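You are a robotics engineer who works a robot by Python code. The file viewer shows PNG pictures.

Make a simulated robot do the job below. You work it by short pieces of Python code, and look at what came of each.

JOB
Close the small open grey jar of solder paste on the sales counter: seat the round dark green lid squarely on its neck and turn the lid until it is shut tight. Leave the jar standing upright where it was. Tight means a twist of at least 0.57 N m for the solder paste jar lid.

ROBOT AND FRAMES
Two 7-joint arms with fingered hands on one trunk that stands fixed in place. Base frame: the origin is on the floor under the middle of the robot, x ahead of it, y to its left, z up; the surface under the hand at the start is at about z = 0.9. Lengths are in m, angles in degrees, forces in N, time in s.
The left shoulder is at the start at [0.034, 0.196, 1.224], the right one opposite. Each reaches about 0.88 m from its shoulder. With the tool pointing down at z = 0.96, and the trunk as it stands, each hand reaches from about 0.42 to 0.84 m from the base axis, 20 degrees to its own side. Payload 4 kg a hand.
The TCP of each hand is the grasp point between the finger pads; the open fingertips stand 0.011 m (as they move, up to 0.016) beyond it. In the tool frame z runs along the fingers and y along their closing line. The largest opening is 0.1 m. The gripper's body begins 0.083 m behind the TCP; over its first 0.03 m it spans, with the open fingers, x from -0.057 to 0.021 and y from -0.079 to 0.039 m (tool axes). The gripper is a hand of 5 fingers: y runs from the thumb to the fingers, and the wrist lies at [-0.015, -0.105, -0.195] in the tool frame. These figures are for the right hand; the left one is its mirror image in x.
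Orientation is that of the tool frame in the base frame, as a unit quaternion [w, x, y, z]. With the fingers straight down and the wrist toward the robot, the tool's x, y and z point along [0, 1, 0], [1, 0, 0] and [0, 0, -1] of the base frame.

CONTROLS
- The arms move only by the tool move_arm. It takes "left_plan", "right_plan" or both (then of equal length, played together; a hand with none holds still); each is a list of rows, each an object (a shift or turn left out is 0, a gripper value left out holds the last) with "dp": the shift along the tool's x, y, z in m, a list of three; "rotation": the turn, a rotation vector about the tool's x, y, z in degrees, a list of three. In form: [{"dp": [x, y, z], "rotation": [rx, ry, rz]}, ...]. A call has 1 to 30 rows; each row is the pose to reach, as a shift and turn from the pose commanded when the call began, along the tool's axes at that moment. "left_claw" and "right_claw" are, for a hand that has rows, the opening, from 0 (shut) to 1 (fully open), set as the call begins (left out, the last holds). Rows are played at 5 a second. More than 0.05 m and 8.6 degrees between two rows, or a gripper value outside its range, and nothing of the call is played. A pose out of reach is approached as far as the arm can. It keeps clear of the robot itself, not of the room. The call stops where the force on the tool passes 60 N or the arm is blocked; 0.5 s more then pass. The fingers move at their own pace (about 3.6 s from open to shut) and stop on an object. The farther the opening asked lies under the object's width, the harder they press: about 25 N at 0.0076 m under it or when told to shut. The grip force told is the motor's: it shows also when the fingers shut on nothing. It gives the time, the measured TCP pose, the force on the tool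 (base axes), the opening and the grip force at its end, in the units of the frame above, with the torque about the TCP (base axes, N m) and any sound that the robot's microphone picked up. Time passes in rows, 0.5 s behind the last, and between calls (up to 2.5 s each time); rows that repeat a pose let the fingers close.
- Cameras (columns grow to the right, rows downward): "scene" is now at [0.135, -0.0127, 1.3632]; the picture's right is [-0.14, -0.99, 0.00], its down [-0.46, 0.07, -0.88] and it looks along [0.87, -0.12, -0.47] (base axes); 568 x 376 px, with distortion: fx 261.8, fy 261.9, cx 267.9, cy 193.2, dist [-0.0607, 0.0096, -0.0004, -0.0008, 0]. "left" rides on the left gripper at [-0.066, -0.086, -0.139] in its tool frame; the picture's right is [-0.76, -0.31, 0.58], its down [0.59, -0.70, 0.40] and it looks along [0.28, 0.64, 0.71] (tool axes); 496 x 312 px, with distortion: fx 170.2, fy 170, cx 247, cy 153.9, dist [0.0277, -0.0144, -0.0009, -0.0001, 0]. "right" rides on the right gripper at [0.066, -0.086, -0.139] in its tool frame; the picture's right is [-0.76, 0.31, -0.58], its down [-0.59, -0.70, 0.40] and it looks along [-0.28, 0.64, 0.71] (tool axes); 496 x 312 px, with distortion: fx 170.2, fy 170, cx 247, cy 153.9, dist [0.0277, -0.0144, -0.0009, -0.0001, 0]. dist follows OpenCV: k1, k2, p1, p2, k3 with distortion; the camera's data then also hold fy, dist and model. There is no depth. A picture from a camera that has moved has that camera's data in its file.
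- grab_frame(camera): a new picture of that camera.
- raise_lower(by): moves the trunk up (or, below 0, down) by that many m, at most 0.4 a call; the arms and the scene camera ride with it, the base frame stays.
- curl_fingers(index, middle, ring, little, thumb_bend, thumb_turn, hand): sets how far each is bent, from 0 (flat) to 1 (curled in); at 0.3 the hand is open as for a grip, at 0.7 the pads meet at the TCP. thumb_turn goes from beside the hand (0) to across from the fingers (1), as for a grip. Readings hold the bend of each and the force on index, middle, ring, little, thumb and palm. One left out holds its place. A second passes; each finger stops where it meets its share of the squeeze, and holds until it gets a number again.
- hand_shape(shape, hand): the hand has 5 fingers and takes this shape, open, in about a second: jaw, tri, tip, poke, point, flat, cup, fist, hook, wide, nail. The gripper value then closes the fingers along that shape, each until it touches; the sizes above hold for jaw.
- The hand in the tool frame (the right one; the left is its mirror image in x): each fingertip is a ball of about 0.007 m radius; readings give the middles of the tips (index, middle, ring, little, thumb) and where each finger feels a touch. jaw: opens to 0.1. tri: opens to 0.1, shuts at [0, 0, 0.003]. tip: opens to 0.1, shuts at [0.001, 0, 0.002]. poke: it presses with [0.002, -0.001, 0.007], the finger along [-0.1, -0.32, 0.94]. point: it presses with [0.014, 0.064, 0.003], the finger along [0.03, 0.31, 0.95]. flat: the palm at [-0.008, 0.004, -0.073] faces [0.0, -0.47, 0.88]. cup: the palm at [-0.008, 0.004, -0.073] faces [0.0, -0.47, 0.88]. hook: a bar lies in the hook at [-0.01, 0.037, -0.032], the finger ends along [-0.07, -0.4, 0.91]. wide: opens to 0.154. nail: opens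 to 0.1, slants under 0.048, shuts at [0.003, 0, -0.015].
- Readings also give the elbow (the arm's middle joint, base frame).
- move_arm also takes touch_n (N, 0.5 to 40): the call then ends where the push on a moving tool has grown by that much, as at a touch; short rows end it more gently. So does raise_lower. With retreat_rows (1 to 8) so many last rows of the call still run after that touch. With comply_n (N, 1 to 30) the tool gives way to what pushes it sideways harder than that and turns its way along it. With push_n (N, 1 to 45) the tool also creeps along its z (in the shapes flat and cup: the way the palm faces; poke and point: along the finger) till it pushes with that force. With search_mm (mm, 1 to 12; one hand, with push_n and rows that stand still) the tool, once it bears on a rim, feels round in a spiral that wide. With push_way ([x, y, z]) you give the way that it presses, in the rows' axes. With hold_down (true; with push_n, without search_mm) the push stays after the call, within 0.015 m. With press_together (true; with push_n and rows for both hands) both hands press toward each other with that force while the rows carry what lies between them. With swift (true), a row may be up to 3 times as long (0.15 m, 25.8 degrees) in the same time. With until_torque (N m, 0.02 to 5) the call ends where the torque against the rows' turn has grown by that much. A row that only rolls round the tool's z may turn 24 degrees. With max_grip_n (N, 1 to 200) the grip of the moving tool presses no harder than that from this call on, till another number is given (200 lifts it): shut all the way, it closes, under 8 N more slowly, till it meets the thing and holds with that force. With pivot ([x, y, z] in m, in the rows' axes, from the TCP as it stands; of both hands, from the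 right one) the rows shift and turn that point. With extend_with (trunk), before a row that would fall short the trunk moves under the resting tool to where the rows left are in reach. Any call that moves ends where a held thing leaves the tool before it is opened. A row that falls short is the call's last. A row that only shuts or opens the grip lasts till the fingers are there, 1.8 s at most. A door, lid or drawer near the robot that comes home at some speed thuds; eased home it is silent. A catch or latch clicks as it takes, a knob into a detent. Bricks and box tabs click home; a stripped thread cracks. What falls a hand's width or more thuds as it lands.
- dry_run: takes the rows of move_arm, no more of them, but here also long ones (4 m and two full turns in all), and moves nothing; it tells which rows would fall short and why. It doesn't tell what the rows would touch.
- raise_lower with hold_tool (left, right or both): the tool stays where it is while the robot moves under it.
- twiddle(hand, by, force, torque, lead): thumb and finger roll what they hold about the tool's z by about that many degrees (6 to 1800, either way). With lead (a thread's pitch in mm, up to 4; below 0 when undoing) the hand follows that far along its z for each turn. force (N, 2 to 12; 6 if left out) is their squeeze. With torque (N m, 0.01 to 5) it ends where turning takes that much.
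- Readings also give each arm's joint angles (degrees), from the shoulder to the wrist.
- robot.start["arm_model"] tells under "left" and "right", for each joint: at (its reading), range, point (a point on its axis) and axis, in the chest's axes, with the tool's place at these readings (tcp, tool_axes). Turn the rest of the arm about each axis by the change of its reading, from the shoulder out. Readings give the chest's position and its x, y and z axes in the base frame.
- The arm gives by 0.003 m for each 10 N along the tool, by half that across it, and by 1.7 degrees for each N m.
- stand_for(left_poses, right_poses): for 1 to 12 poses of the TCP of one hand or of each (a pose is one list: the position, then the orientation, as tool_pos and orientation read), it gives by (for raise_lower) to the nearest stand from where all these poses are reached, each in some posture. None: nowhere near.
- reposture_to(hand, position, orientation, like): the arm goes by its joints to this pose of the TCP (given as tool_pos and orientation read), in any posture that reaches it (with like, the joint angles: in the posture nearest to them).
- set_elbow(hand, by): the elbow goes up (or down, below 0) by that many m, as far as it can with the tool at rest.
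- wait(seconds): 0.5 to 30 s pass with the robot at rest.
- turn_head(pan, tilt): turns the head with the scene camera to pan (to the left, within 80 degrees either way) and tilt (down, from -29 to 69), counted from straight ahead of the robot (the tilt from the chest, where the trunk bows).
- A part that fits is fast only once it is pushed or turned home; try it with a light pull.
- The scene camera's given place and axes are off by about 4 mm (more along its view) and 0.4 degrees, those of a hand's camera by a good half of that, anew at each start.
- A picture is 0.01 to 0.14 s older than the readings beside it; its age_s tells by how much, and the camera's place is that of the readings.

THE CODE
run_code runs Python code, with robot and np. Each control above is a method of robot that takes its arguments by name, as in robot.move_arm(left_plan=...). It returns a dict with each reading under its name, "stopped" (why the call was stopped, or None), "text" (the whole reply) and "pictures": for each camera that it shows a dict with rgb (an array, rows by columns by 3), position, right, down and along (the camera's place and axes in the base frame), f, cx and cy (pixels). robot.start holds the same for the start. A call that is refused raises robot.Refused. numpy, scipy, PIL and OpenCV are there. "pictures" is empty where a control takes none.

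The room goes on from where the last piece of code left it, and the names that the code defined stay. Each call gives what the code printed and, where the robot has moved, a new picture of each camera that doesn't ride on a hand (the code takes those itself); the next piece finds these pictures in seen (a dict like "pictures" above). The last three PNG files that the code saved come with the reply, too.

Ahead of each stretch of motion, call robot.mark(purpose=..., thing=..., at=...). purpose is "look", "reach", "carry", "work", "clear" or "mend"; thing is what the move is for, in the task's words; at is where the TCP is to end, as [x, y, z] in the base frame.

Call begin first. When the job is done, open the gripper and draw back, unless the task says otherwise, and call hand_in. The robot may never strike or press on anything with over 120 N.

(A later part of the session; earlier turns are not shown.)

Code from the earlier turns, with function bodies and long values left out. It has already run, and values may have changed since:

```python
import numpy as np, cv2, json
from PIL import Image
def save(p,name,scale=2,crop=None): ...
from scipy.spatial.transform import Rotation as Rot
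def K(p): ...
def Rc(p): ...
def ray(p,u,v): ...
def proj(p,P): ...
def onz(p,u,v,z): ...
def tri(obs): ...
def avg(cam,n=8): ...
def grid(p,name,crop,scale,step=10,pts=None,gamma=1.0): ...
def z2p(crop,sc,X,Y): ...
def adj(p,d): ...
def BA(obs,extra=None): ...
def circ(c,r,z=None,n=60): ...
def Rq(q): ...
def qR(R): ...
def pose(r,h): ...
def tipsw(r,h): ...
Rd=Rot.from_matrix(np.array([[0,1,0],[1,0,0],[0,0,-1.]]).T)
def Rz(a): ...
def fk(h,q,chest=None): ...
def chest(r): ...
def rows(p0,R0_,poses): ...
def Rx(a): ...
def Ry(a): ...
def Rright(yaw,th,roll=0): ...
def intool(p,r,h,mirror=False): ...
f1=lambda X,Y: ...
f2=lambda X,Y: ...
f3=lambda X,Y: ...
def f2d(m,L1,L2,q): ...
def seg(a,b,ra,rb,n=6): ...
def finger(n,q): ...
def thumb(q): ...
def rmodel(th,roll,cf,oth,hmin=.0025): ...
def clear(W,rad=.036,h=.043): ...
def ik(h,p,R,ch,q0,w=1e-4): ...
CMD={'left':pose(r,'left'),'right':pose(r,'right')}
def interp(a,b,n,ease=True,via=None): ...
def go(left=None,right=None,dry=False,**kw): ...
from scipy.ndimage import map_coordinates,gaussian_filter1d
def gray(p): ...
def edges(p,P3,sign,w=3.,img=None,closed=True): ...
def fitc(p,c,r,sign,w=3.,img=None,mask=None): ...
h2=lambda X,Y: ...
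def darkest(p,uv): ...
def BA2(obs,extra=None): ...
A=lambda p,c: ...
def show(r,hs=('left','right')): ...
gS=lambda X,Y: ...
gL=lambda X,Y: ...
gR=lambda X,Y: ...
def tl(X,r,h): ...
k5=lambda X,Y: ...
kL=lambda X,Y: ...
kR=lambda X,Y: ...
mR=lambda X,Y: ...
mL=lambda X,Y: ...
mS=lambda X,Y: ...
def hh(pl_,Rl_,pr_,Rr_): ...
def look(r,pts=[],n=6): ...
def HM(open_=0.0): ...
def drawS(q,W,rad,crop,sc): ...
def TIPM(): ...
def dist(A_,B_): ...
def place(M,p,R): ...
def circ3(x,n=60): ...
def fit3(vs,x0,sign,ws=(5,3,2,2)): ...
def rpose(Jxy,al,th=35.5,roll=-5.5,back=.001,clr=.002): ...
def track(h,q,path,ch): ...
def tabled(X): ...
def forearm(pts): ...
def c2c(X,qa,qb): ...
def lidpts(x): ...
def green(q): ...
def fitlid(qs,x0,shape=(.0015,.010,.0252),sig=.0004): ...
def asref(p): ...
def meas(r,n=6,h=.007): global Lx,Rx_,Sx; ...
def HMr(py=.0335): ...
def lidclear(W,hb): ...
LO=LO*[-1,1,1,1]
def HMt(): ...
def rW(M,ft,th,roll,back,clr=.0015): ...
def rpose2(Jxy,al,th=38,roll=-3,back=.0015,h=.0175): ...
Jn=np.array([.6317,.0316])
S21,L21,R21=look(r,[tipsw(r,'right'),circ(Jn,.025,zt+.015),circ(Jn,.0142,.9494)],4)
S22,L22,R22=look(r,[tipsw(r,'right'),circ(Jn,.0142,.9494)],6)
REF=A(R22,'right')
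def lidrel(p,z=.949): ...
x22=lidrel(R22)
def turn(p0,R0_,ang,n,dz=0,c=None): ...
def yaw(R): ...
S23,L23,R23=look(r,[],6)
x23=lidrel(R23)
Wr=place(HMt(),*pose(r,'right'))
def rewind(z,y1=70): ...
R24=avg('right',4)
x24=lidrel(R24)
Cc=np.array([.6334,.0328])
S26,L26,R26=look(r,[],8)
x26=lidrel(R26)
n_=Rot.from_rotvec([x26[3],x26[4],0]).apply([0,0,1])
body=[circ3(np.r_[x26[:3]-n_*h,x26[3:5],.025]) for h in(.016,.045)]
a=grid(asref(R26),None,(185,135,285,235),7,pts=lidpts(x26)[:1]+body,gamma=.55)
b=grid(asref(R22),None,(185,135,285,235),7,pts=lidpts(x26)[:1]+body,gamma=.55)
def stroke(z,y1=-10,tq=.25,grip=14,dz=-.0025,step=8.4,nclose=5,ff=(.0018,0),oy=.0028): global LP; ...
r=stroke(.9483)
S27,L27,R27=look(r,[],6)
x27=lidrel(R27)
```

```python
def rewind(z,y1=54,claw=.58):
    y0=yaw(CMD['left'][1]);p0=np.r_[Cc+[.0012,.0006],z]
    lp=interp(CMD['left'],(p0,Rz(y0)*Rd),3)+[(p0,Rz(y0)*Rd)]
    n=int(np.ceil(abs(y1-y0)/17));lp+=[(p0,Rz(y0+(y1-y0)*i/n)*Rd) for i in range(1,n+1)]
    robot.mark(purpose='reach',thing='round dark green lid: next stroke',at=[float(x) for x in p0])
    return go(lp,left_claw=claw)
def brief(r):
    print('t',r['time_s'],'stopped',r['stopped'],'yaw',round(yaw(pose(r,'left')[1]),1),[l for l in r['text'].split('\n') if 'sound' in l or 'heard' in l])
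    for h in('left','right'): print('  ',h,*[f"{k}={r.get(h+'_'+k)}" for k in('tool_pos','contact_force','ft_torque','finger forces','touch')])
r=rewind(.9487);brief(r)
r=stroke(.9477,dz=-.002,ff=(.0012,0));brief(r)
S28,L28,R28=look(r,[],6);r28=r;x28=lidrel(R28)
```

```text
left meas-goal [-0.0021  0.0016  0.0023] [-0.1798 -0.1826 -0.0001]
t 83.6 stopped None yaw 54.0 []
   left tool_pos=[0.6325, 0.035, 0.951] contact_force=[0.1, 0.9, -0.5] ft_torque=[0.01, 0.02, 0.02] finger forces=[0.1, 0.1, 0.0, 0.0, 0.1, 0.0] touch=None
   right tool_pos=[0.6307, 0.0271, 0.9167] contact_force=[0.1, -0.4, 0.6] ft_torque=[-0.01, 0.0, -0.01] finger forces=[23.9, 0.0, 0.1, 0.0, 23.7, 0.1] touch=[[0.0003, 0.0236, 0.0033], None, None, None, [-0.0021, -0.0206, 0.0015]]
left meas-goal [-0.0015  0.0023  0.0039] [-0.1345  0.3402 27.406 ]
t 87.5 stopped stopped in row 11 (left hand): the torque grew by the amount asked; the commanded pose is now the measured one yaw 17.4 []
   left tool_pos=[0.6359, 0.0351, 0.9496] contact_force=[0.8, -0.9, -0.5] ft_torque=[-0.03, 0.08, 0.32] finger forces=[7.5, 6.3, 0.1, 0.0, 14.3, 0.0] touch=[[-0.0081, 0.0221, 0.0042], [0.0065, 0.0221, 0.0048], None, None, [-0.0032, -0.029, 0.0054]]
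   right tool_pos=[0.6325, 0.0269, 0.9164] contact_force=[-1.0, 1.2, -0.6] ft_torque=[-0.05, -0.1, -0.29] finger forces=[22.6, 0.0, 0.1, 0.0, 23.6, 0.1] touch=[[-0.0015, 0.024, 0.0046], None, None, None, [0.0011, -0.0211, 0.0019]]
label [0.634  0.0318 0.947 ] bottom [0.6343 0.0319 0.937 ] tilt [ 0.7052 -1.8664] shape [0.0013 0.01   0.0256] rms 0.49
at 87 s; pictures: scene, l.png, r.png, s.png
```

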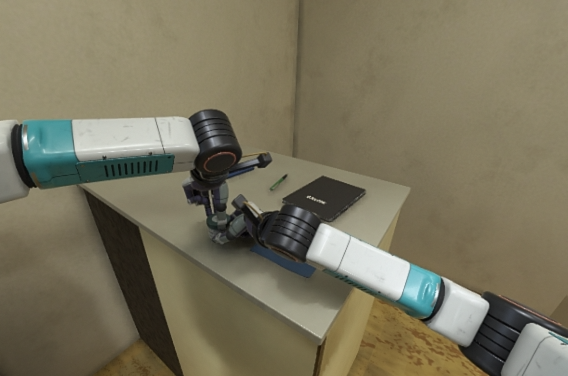

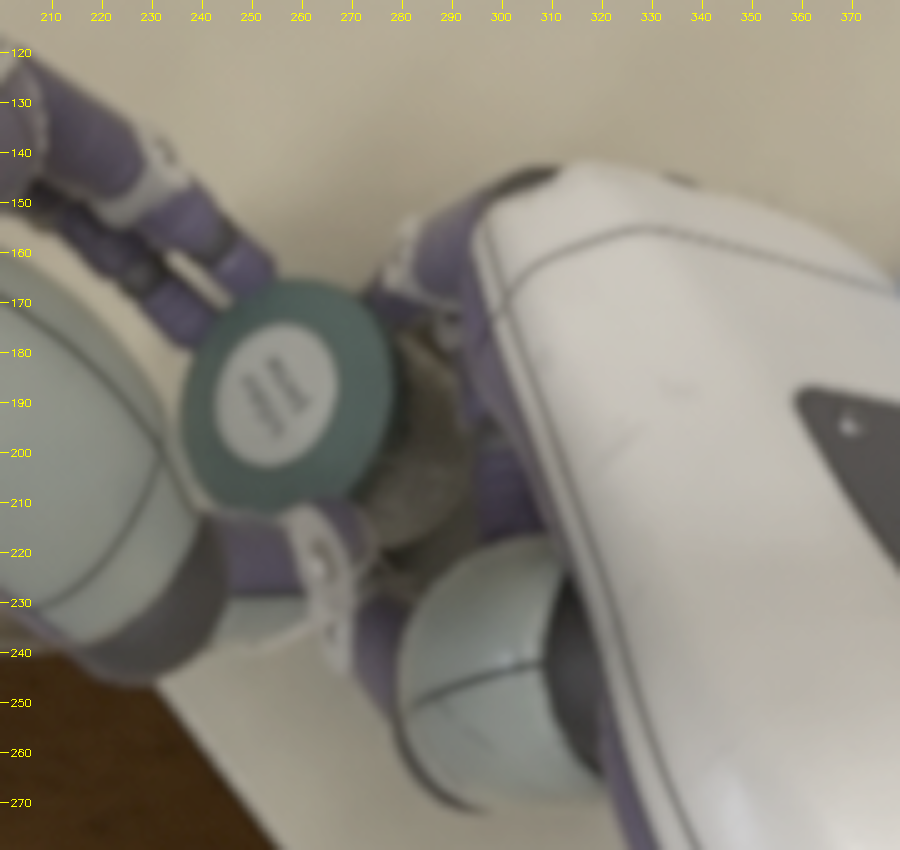

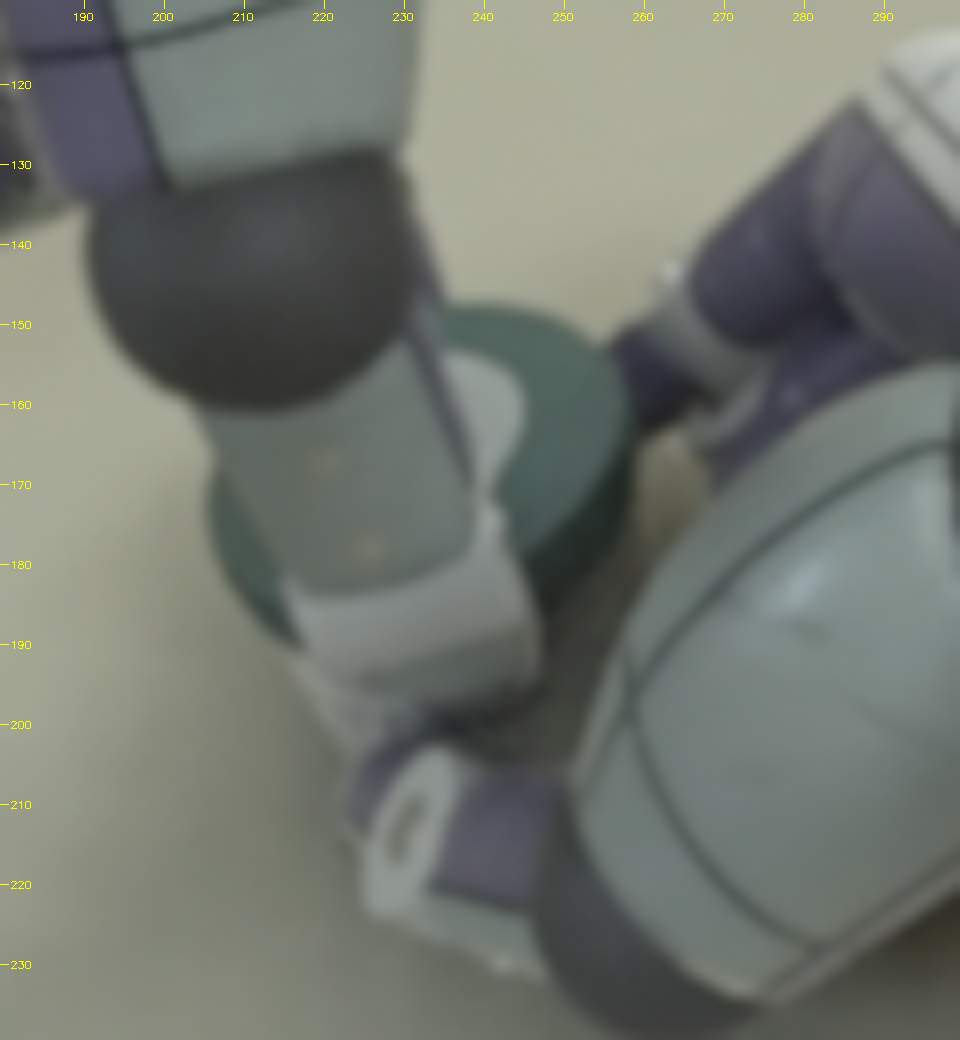

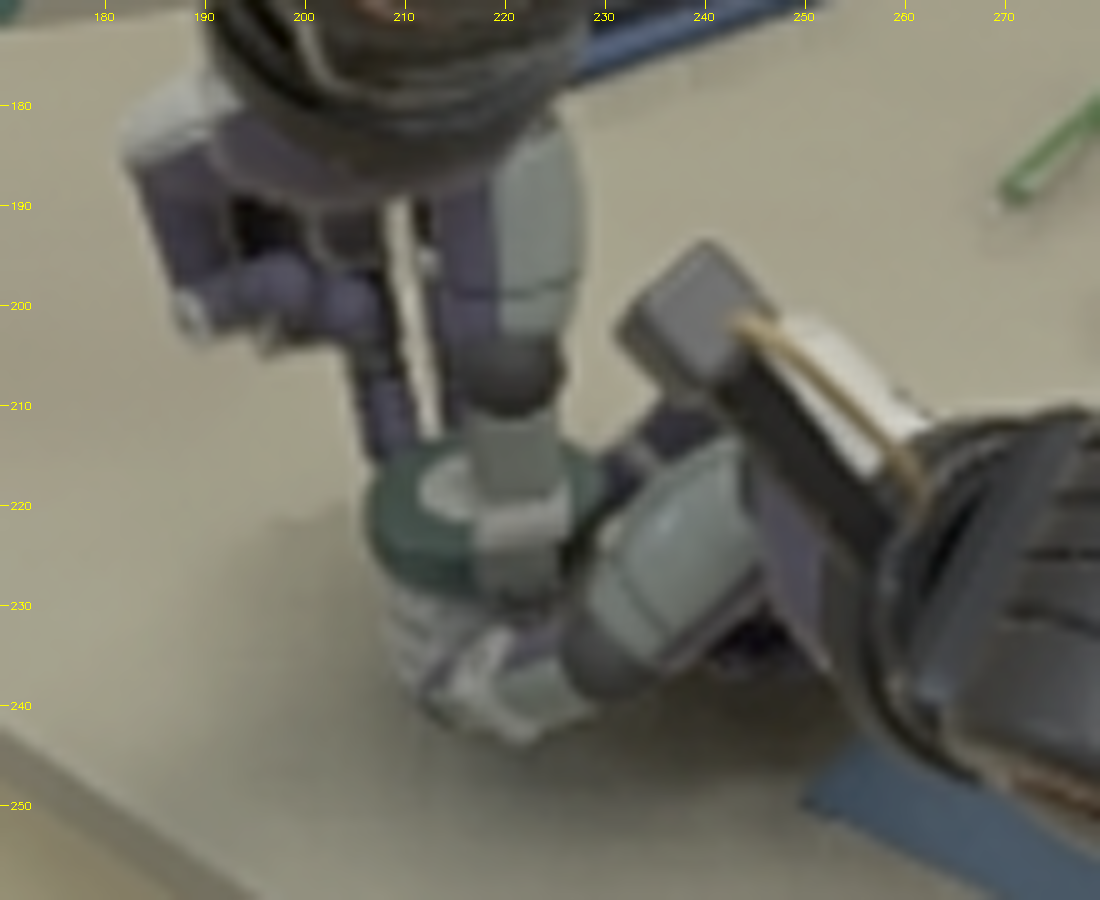

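```python
p0,R0_=CMD['left'];cc=(p0+R0_.apply([-.002,-.0035,0]))[:2]
p1=p0+R0_.apply([0,.001,.002])
lp=interp(CMD['left'],(p1,R0_),3)+turn(p1,R0_,-26,13,dz=-.0005,c=cc)
robot.mark(purpose='work',thing='round dark green lid: tighten it',at=[float(x) for x in lp[-1][0]])
r=go(lp,left_claw=0.,max_grip_n=25,until_torque=.45);show(r);print('yaw',yaw(pose(r,'left')[1]))
S29,L29,R29=look(r,[],6);r29=r;x29=lidrel(R29)
Image.fromarray(np.hstack([grid(L28,None,(220,150,310,240),7,gamma=.6),grid(L29,None,(220,150,310,240),7,gamma=.6)])).save('l.png')
```

```text
left meas-goal [0.0082 0.0045 0.0061] [ 0.5195 -0.7173  0.1558]
time_s: 93.3
left_tool_pos: [0.6461, 0.0379, 0.9532]
left_orientation: [-0.001, 0.757, 0.653, 0.005]
left_contact_force: [7.0, -0.9, -0.3]
left_ft_torque: [0.03, -0.04, 0.05]
left_finger_gap: 0.0
left_gripper_force: 22.5
left_shape: tri
left_bend: [0.73, 0.68, 1.0, 1.0, 0.71, 1.0]
left_finger forces: [9.6, 0.0, 0.0, 0.0, 0.1, 0.1]
left_fingertips: [[-0.0085, -0.0014, 0.0008], [0.0078, 0.0078, 0.0046], [0.023, -0.0191, -0.0556], [0.0322, -0.018, -0.0631], [0.0028, 0.0016, -0.003]]
left_touch: [[-0.0057, -0.0025, -0.001], -, -, -, -]
left_joint angles: [104.5, 27.9, -97.8, 90.3, 65.0, -65.8, 61.2]
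left_elbow: [0.3654, 0.3313, 1.1652]
right_tool_pos: [0.6263, 0.0297, 0.9261]
right_orientation: [-0.245, 0.709, 0.539, 0.384]
right_contact_force: [-7.3, -0.2, 2.1]
right_ft_torque: [0.01, -0.2, 0.03]
right_finger_gap: 0.0339
right_gripper_force: 24.5
right_shape: tip
right_bend: [0.57, 1.0, 1.0, 1.0, 0.58, 1.0]
right_finger forces: [23.2, 0.1, 0.1, 0.0, 29.2, 0.0]
right_fingertips: [[0.006, 0.0214, 0.0034], [-0.0079, -0.0148, -0.0489], [-0.0224, -0.0194, -0.055], [-0.0317, -0.0172, -0.0638], [-0.013, -0.0282, 0.0007]]
right_touch: [[0.0037, 0.0187, 0.0046], -, -, -, [-0.0108, -0.0246, 0.0013]]
right_joint angles: [57.0, 31.7, -57.5, 107.2, 22.2, -53.2, 104.3]
right_elbow: [0.2993, -0.3564, 0.944]
left joints allow a turn about the tool's z of: [110.0, -110.0]
chest position: [0.0324, -0.0003, 1.1248]
stopped in row 16 (left hand): the held thing left the tool; the commanded pose is now the measured one
yaw -8.43814243196671
label [0.6241 0.0212 0.9521] bottom [0.6235 0.0217 0.9421] tilt [2.5124 3.7342] shape [0.0013 0.01   0.0256] rms 0.82
at 93 s; pictures: scene, r.png, s.png, l.png
```

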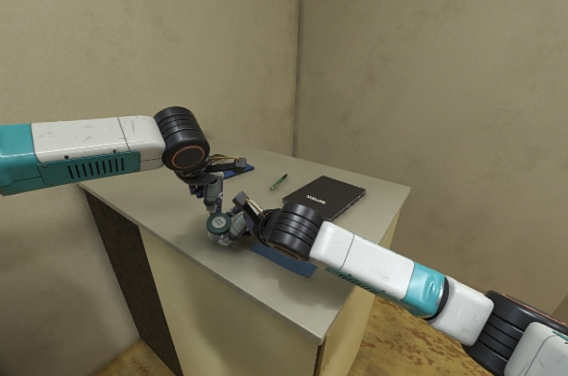

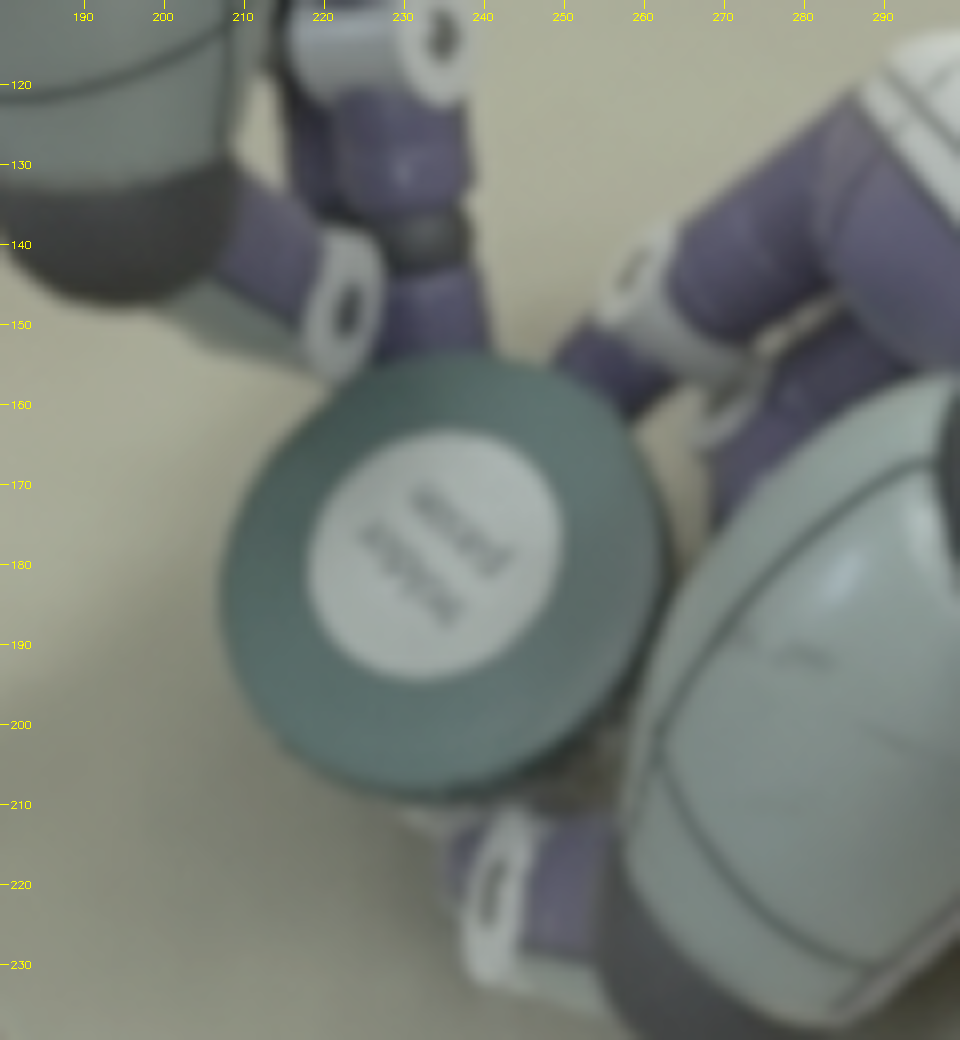

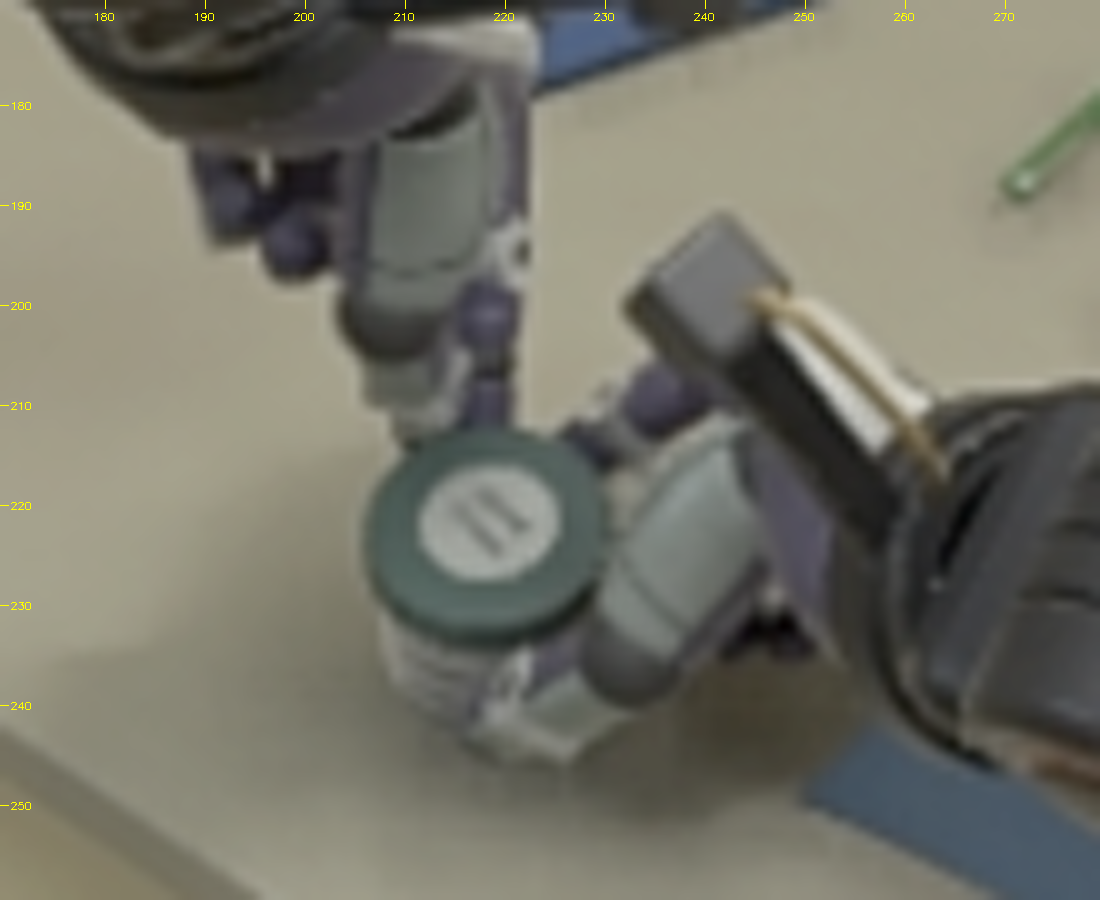

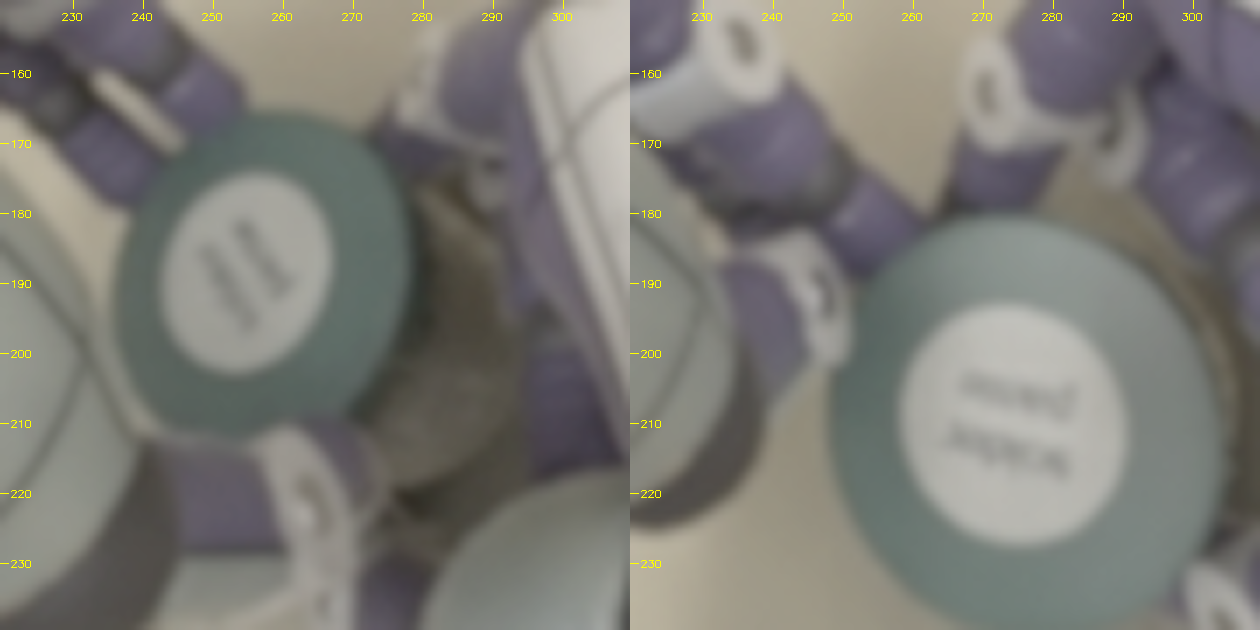

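```python
qR_,qL,qS=A(R29,'right'),A(L29,'left'),A(S29,'scene')
X,e=tri([(qR_,*z2p((180,110),8,436,553)),(qS,*z2p((170,170),10,490,521)),(qL,*z2p((220,150),7,1013-630,424))]);print(X,e)
xl=fit3([(qR_,None),(qL,None)],[*X,0.05,-.4,.0142],-1,ws=(4,3,2,2))
xb=fitlid([qR_,qL],xl,shape=(.0013,.010,.0256),sig=.00003)
C_=lidpts(xb)[1];print('highest edge',C_[C_[:,2].argmax()]);print(tipsw(r,'left'));print(tipsw(r,'right'))
print(r['text'][-400:])
```

```text
[0.6135 0.0287 0.9509] [array([-0.66, -1.45]), array([0.03, 0.4 ]), array([0.69, 0.21])]
centre [0.6165 0.0306 0.9465] tilt [  2.3295 -21.2342] r 0.0148 rms 0.00026
label [0.6153 0.0299 0.9478] bottom [0.6193 0.031  0.9387] tilt [  6.3023 -23.6   ] shape [0.0013 0.01   0.0256] rms 0.51
highest edge [0.6384 0.0347 0.9571]
[[0.6435 0.0297 0.9523]
 [0.655  0.0445 0.9487]
 [0.6302 0.063  1.0089]
 [0.6326 0.0719 1.0165]
 [0.6481 0.0404 0.9562]]
[[ 0.6484  0.0293  0.9304]
 [ 0.5975 -0.0076  0.9474]
 [ 0.5896 -0.0192  0.9389]
 [ 0.5881 -0.0319  0.9367]
 [ 0.598   0.0312  0.9133]]
[0.2993, -0.3564, 0.944]
left joints allow a turn about the tool's z of: [110.0, -110.0]
trunk travel left (down, up): [-0.322, 0.424]
chest position: [0.0324, -0.0003, 1.1248]
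chest axes: [[0.9944, -0.0001, -0.1056], [0.0001, 1.0, -0.0001], [0.1056, 0.0001, 0.9944]]
head pan, tilt: [-8.0, 28.0]
stopped in row 16 (left hand): the held thing left the tool; the commanded pose is now the measured one
at 93 s; pictures: none, as the robot has not moved
```

```python
p0,R0_=CMD['left']
lp=[(p0+d,R0_) for d in np.array([[.003,0,0],[.007,0,.001],[.011,0,.002],[.015,0,.005],[.017,0,.010],[.017,0,.016],[.015,0,.020]])]
robot.mark(purpose='mend',thing='grey jar of solder paste: let it stand upright',at=[float(x) for x in lp[-1][0]])
r=go(lp);show(r)
S30,L30,R30=look(r,[],6);r30=r
def lidabs(S_,L_,R_,c0,t0=(0,0),useL=True):
    qR_,qL,qS=A(R_,'right'),A(L_,'left'),A(S_,'scene')
    cc,_,_=fitc(qR_,c0,.0142,-1,6)
    x=np.r_[cc,t0]
    for i in range(2): x=fitlid([qR_,qL] if useL and i else [qR_],x,shape=(.0013,.010,.0256),sig=.00003)
    return x
x30=lidabs(S30,L30,R30,[.628,.031,.947],useL=False)
```

```text
left meas-goal [-0.0012 -0.0014 -0.001 ] [-0.0744  0.0875 -0.1615]
time_s: 95.2
left_tool_pos: [0.6599, 0.0365, 0.9722]
left_orientation: [-0.001, 0.758, 0.652, 0.004]
left_contact_force: [-0.5, 0.1, 0.1]
left_ft_torque: [-0.01, -0.02, 0.03]
left_finger_gap: 0.0
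left_gripper_force: 2.8
left_shape: tri
left_bend: [0.73, 0.68, 1.0, 1.0, 0.73, 1.0]
left_finger forces: [0.0, 0.0, 0.0, 0.1, 0.0, 0.1]
left_fingertips: [[-0.0085, -0.0014, 0.0008], [0.0087, 0.007, 0.0058], [0.0224, -0.0186, -0.0532], [0.0324, -0.0171, -0.0603], [0.0012, 0.0004, -0.0008]]
left_joint angles: [105.2, 26.5, -96.2, 86.2, 67.4, -66.4, 57.5]
left_elbow: [0.3675, 0.322, 1.1712]
right_tool_pos: [0.6292, 0.0265, 0.9219]
right_orientation: [-0.243, 0.712, 0.537, 0.381]
right_contact_force: [-0.2, -1.1, -1.4]
right_ft_torque: [0.02, 0.03, 0.03]
right_finger_gap: 0.0367
right_gripper_force: 25.3
right_shape: tip
right_bend: [0.56, 1.0, 1.0, 1.0, 0.58, 1.0]
right_finger forces: [24.0, 0.1, 0.0, 0.1, 24.1, 0.0]
right_fingertips: [[0.0072, 0.0236, 0.004], [-0.0079, -0.0148, -0.0489], [-0.0224, -0.0194, -0.055], [-0.0317, -0.0172, -0.0638], [-0.0017, -0.0304, 0.0032]]
right_touch: [[0.006, 0.0203, 0.0039], -, -, -, [-0.0023, -0.0246, 0.0033]]
right_joint angles: [57.0, 31.6, -57.6, 106.7, 22.2, -53.3, 104.2]
right_elbow: [0.2979, -0.3536, 0.9423]
left joints allow a turn about the tool's z of: [100.0, -100.0]
chest position: [0.0325, -0.0004, 1.125]
label [0.6205 0.0258 0.954 ] bottom [0.6225 0.0272 0.9443] tilt [  8.5198 -11.1466] shape [0.0013 0.01   0.0256] rms 0.22
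label [0.6205 0.0257 0.954 ] bottom [0.6224 0.0272 0.9443] tilt [  8.719  -11.0657] shape [0.0013 0.01   0.0256] rms 0.22
at 95 s; pictures: scene, l.png, r.png, s.png
```

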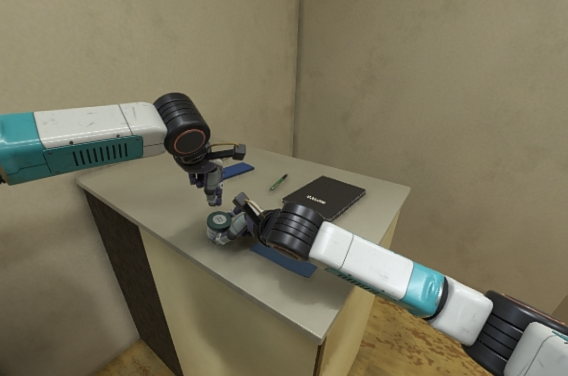

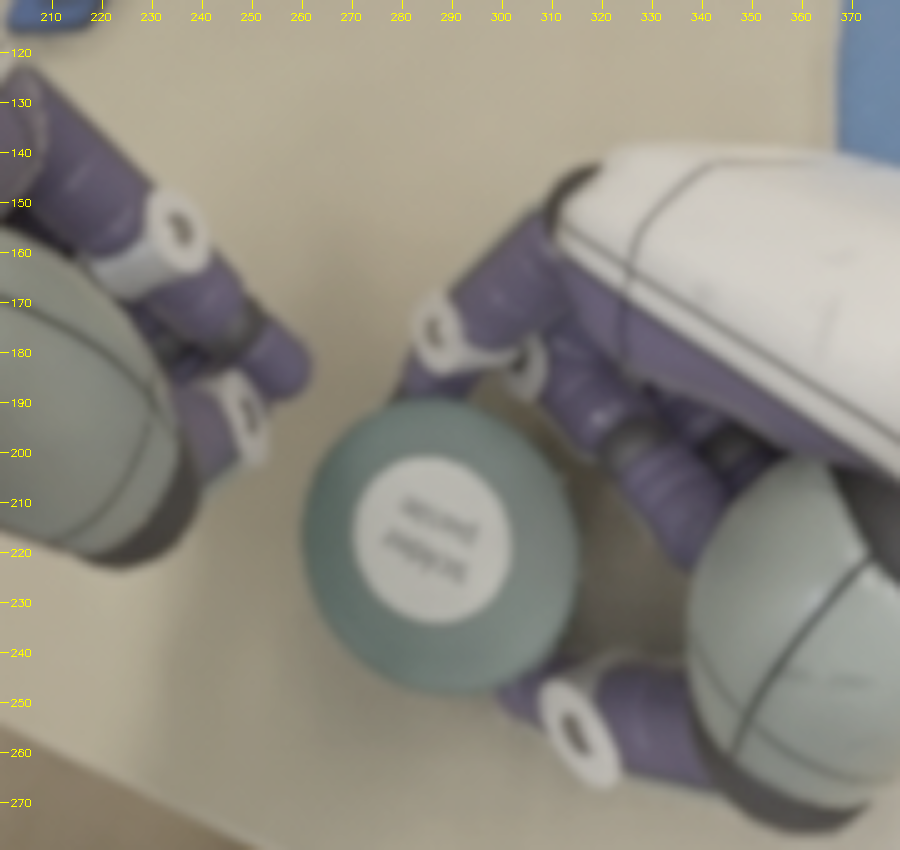

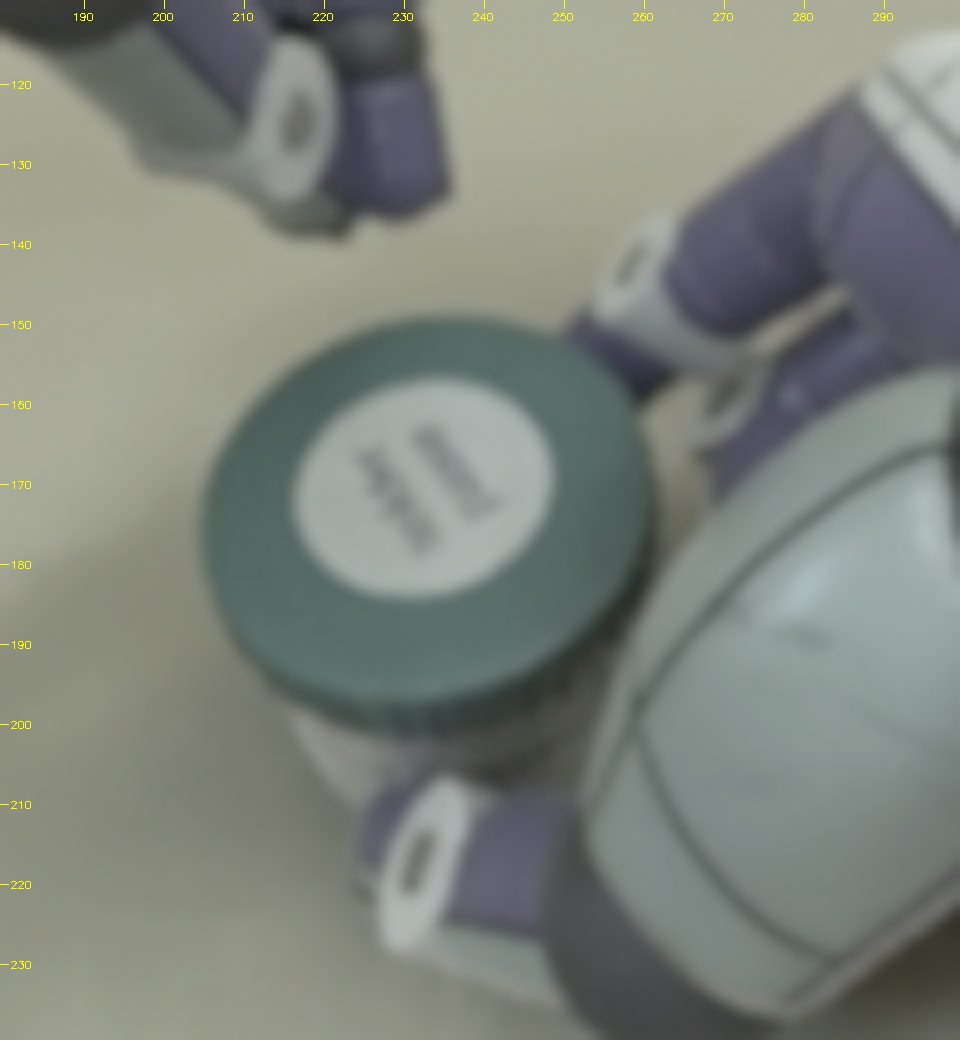

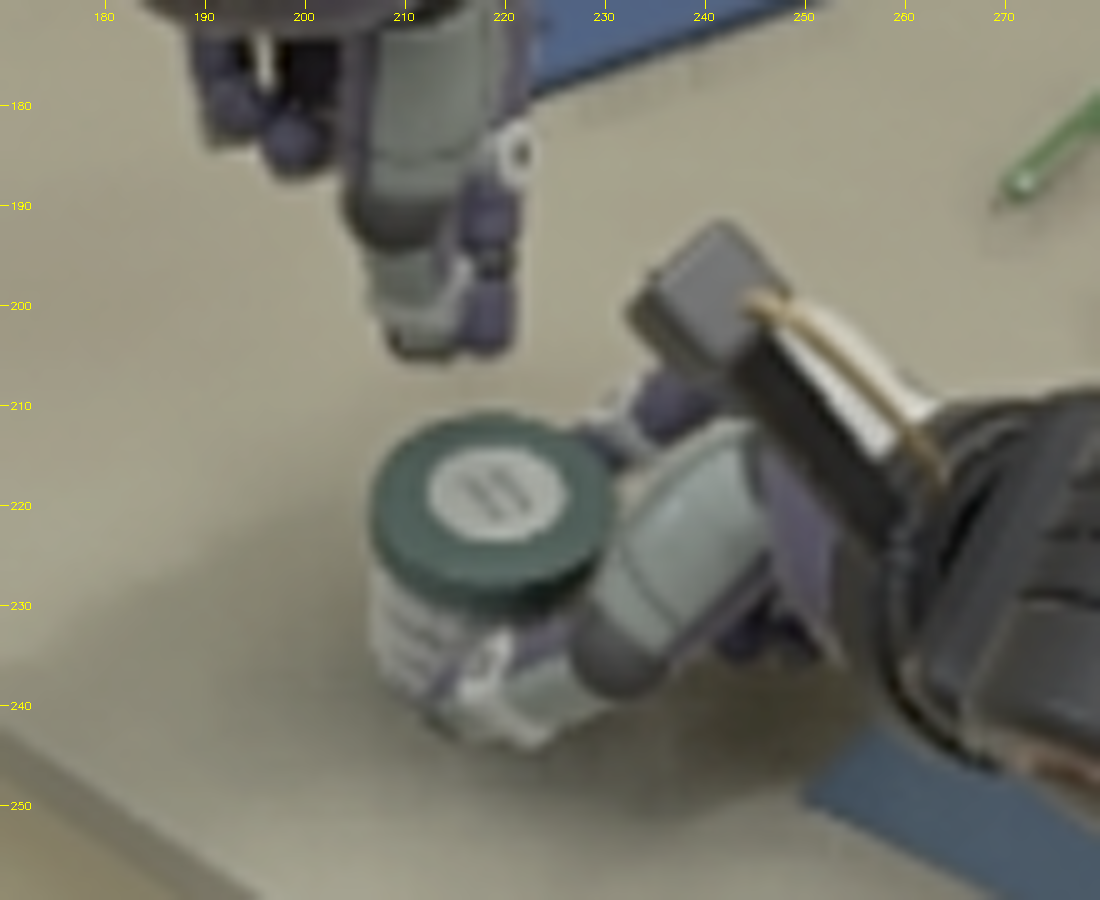

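```python
robot.mark(purpose='mend',thing='grey jar of solder paste: let it stand upright',at=[.633,.033,.974])
lp=interp(CMD['left'],(np.array([.634,.033,.974]),Rz(44)*Rd),10,via=[.66,.038,.988])
r=go(lp,[CMD['right']]*10,left_claw=.62,right_claw=.62);show(r)
S31,L31,R31=look(r,[],8);r31=r
x31=lidabs(S31,L31,R31,[.631,.032,.947]);lidrel(R31)
```

```text
left meas-goal [ 0.0001 -0.0004  0.    ] [-0.211   0.0896 -0.051 ]
right meas-goal [-0.0033  0.0003  0.0065] [ 0.2929 -0.1619 -0.4773]
time_s: 98.4
left_tool_pos: [0.6341, 0.0326, 0.974]
left_orientation: [0.0, 0.391, 0.92, -0.002]
left_contact_force: [0.4, 0.2, 0.1]
left_ft_torque: [0.01, 0.0, 0.0]
left_finger_gap: 0.063
left_gripper_force: 0.1
left_shape: tri
left_bend: [0.46, 0.45, 0.94, 0.96, 0.44, 0.99]
left_finger forces: [0.0, 0.0, 0.1, 0.1, 0.0, 0.0]
left_fingertips: [[-0.0086, 0.0377, 0.0037], [0.0097, 0.0382, 0.0038], [0.0244, -0.0164, -0.041], [0.0329, -0.0157, -0.0493], [-0.0004, -0.0393, 0.0033]]
left_joint angles: [107.1, 13.1, -98.9, 79.5, 66.9, -97.9, 107.9]
left_elbow: [0.3858, 0.2425, 1.1848]
right_tool_pos: [0.6293, 0.027, 0.9243]
right_orientation: [-0.243, 0.712, 0.537, 0.382]
right_contact_force: [-0.5, -0.2, 0.1]
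right_ft_torque: [0.01, -0.03, 0.0]
right_finger_gap: 0.0593
right_gripper_force: 0.1
right_shape: tip
right_bend: [0.45, 0.91, 0.94, 0.96, 0.44, 1.0]
right_finger forces: [0.1, 0.1, 0.1, 0.0, 0.0, 0.1]
right_fingertips: [[0.0007, 0.0386, 0.0032], [-0.0091, -0.0116, -0.0329], [-0.0229, -0.0176, -0.0414], [-0.0328, -0.0152, -0.0499], [0.0001, -0.0393, 0.0035]]
right_joint angles: [57.0, 31.5, -57.6, 106.5, 22.3, -53.2, 104.1]
right_elbow: [0.2995, -0.3545, 0.9453]
left joints allow a turn about the tool's z of: [160.0, -60.0]
right joints allow a turn about the tool's z of: [20.0, -210.0]
chest position: [0.0311, -0.0007, 1.1264]
label [0.6266 0.0324 0.9466] bottom [0.6267 0.0324 0.9366] tilt [ 0.2898 -0.6164] shape [0.0013 0.01   0.0256] rms 0.26
label [0.6259 0.0323 0.9474] bottom [0.6259 0.0323 0.9374] tilt [-0.0302 -0.1478] shape [0.0013 0.01   0.0256] rms 0.28
label [0.6191 0.0257 0.9531] bottom [0.6173 0.0256 0.9433] tilt [-0.8013 10.7208] shape [0.0013 0.01   0.0256] rms 0.76
at 98 s; pictures: scene, l.png, r.png, s.png
```

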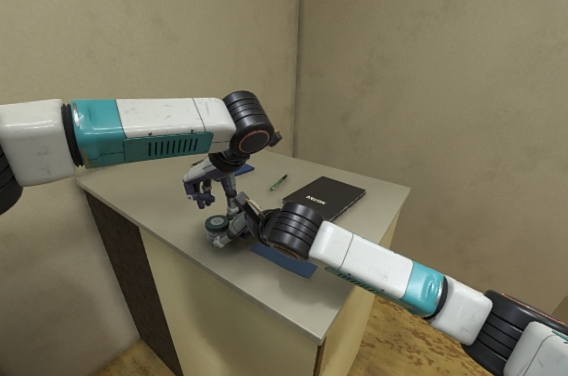

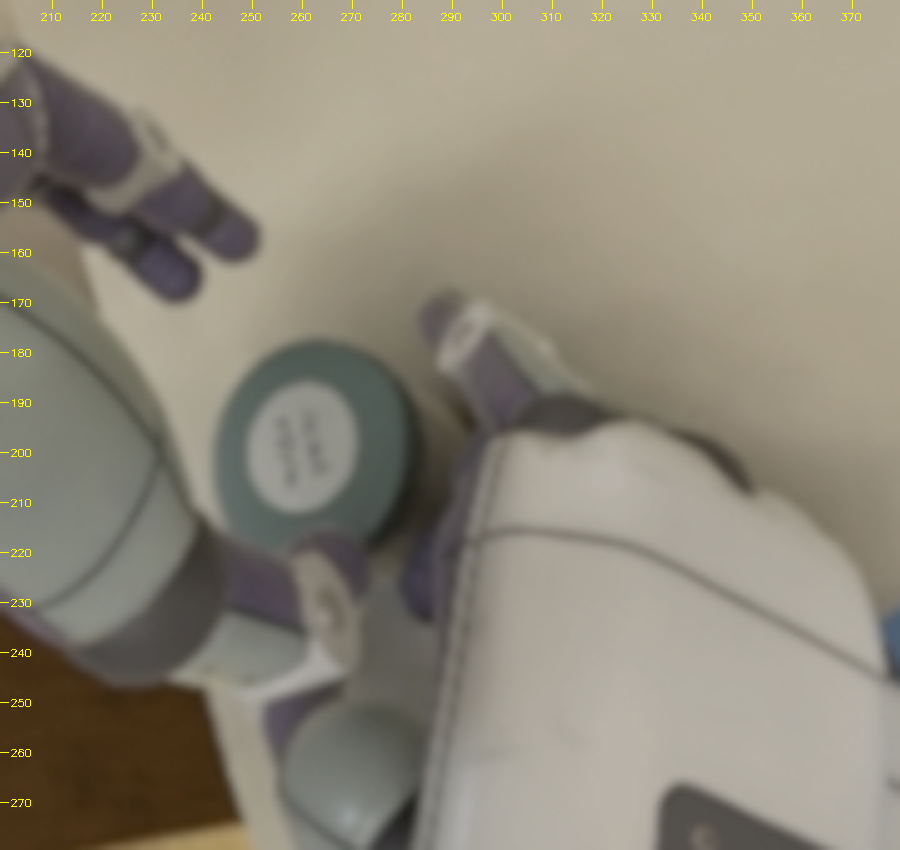

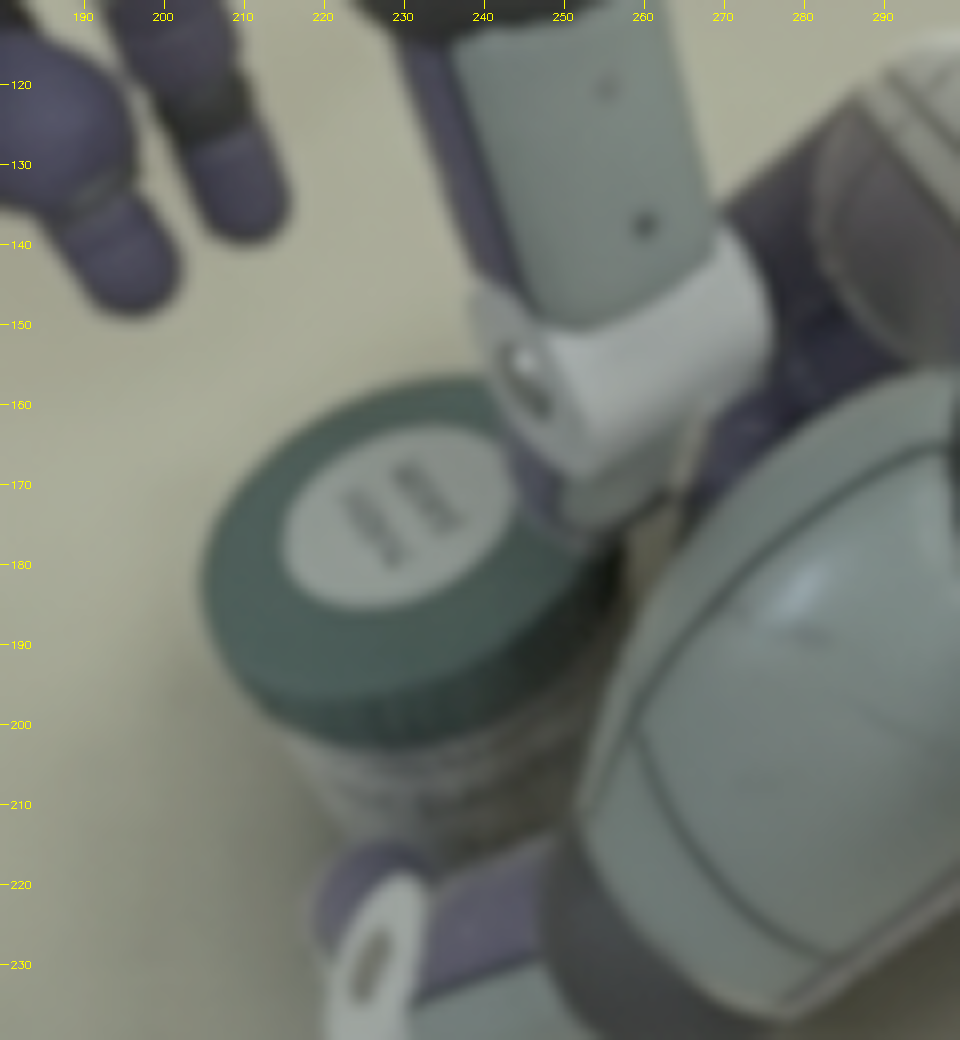

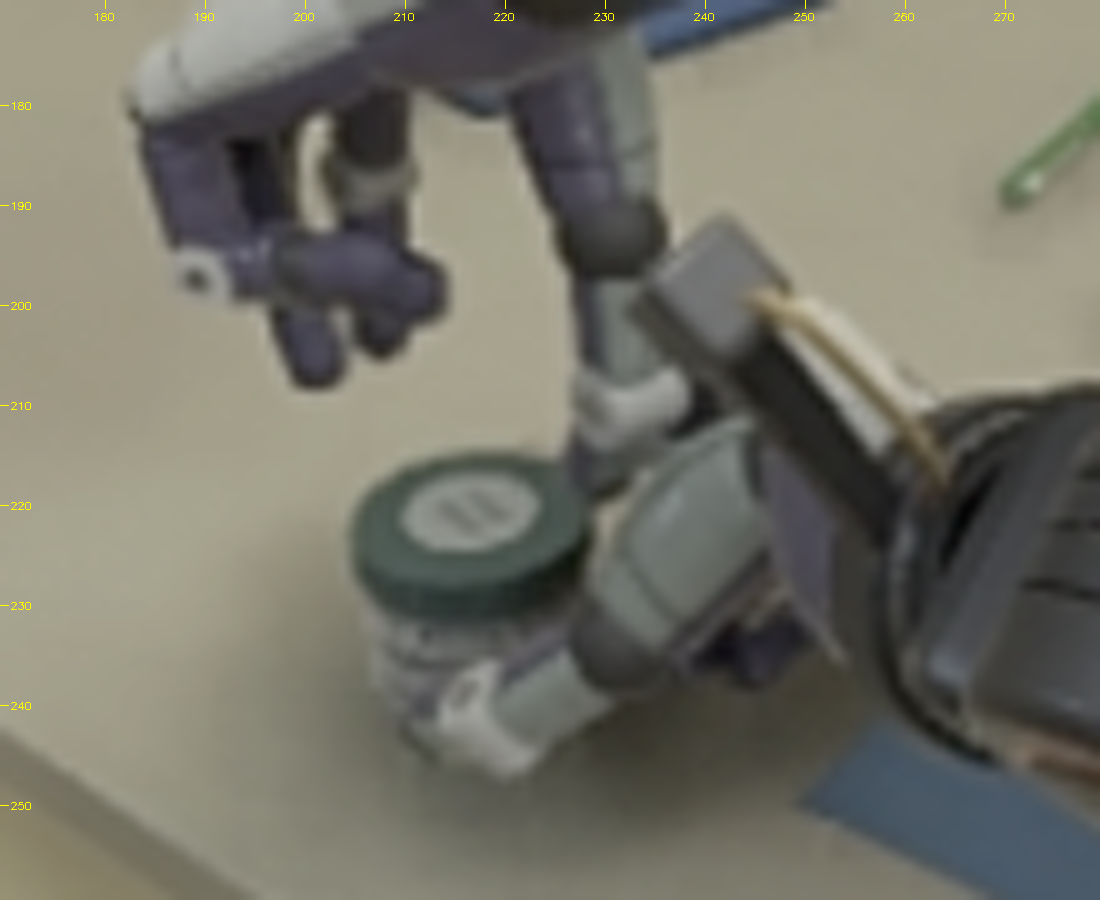

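```python
def samp(q,X):
    uv=proj(q,X.reshape(-1,3));return map_coordinates(gray(q),[uv[:,1],uv[:,0]],order=3).reshape(X.shape[:-1])
def toplabel(q,x):
    a=np.linspace(-.012,.012,97);XX,YY=np.meshgrid(a[::-1],a[::-1],indexing='ij')
    im=samp(q,x[:3]+Rot.from_rotvec([x[3],x[4],0]).apply(np.c_[XX.ravel(),YY.ravel(),0*XX.ravel()]).reshape(97,97,3));return im,np.hypot(XX,YY)<.0115
def side(q,x,ht):
    az=np.radians(np.arange(130,280,.5));hs=np.linspace(.034,.004,80);HH,AZ=np.meshgrid(hs,az,indexing='ij')
    return samp(q,x[:3]+Rot.from_rotvec([x[3],x[4],0]).apply(np.c_[.025*np.cos(AZ).ravel(),.025*np.sin(AZ).ravel(),(HH-ht).ravel()]).reshape(*HH.shape,3))
def lidang(q,x):
    a,m=toplabel(asref(R22),x22);b,_=toplabel(q,x);sc=[]
    for t in range(360):
        M_=cv2.getRotationMatrix2D((48,48),-t,1);sc.append(np.corrcoef(cv2.warpAffine(a.astype(np.float32),M_,(97,97))[m],b[m])[0,1])
    return int(np.argmax(sc)),round(max(sc),2)
x28L=fitlid([A(L28,'left')],np.r_[.634,.032,.947,0,0],shape=(.0013,.010,.0256),sig=.00003)
x31R=fitlid([A(R31,'right')],x31,shape=(.0013,.010,.0256),sig=.00003);x31L=fitlid([A(L31,'left')],x31,shape=(.0013,.010,.0256),sig=.00003)
x21=fitlid([A(R21,'right')],np.r_[Jn,.9494,0,0],shape=(.0013,.010,.0256),sig=.00003)
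for n,q,x in(('23',asref(R23),x23),('26',asref(R26),x26),('27',asref(R27),x27),('28',A(L28,'left'),x28L),('31R',A(R31,'right'),x31R),('31L',A(L31,'left'),x31L)): print(n,lidang(q,x))
print('label in left tool at bind',tl(x28L[:3],r28,'left'),tl(L28['position'],r28,'left'))
def nrm(im): im=im/cv2.GaussianBlur(im.astype(np.float32),(0,0),25);return np.clip((im-1)*400+150,0,255).astype(np.uint8)
ims=[nrm(side(A(R21,'right'),x21,.049)),nrm(side(asref(R27),x27,.0468)),nrm(side(A(R31,'right'),x31R,.0465))]
im=cv2.resize(np.vstack(ims),None,fx=4,fy=4,interpolation=cv2.INTER_CUBIC)
for a_ in range(140,280,10): cv2.putText(im,str(a_),((a_-130)*8-10,12),0,.4,255,1);im[:,(a_-130)*8][::6]=255
Image.fromarray(im).save('s.png')
```

```text
label [0.6365 0.0299 0.9465] bottom [0.6368 0.0299 0.9365] tilt [-0.0216 -1.7679] shape [0.0013 0.01   0.0256] rms 0.14
label [0.6267 0.0324 0.9465] bottom [0.6268 0.0324 0.9365] tilt [ 0.2316 -0.687 ] shape [0.0013 0.01   0.0256] rms 0.26
label [0.6259 0.0324 0.9477] bottom [0.6259 0.0324 0.9377] tilt [-0.1693 -0.124 ] shape [0.0013 0.01   0.0256] rms 0.09
label [0.6307 0.0322 0.9491] bottom [0.6308 0.0322 0.9391] tilt [ 0.2155 -0.7749] shape [0.0013 0.01   0.0256] rms 0.21
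23 (82, np.float64(0.89))
26 (168, np.float64(0.91))
27 (59, np.float64(0.86))
28 (267, np.float64(0.88))
31R (260, np.float64(0.83))
31L (261, np.float64(0.84))
label in left tool at bind [-0.0051 -0.001   0.0031] [-0.0683 -0.0849 -0.1392]
at 98 s; pictures: s.png
```

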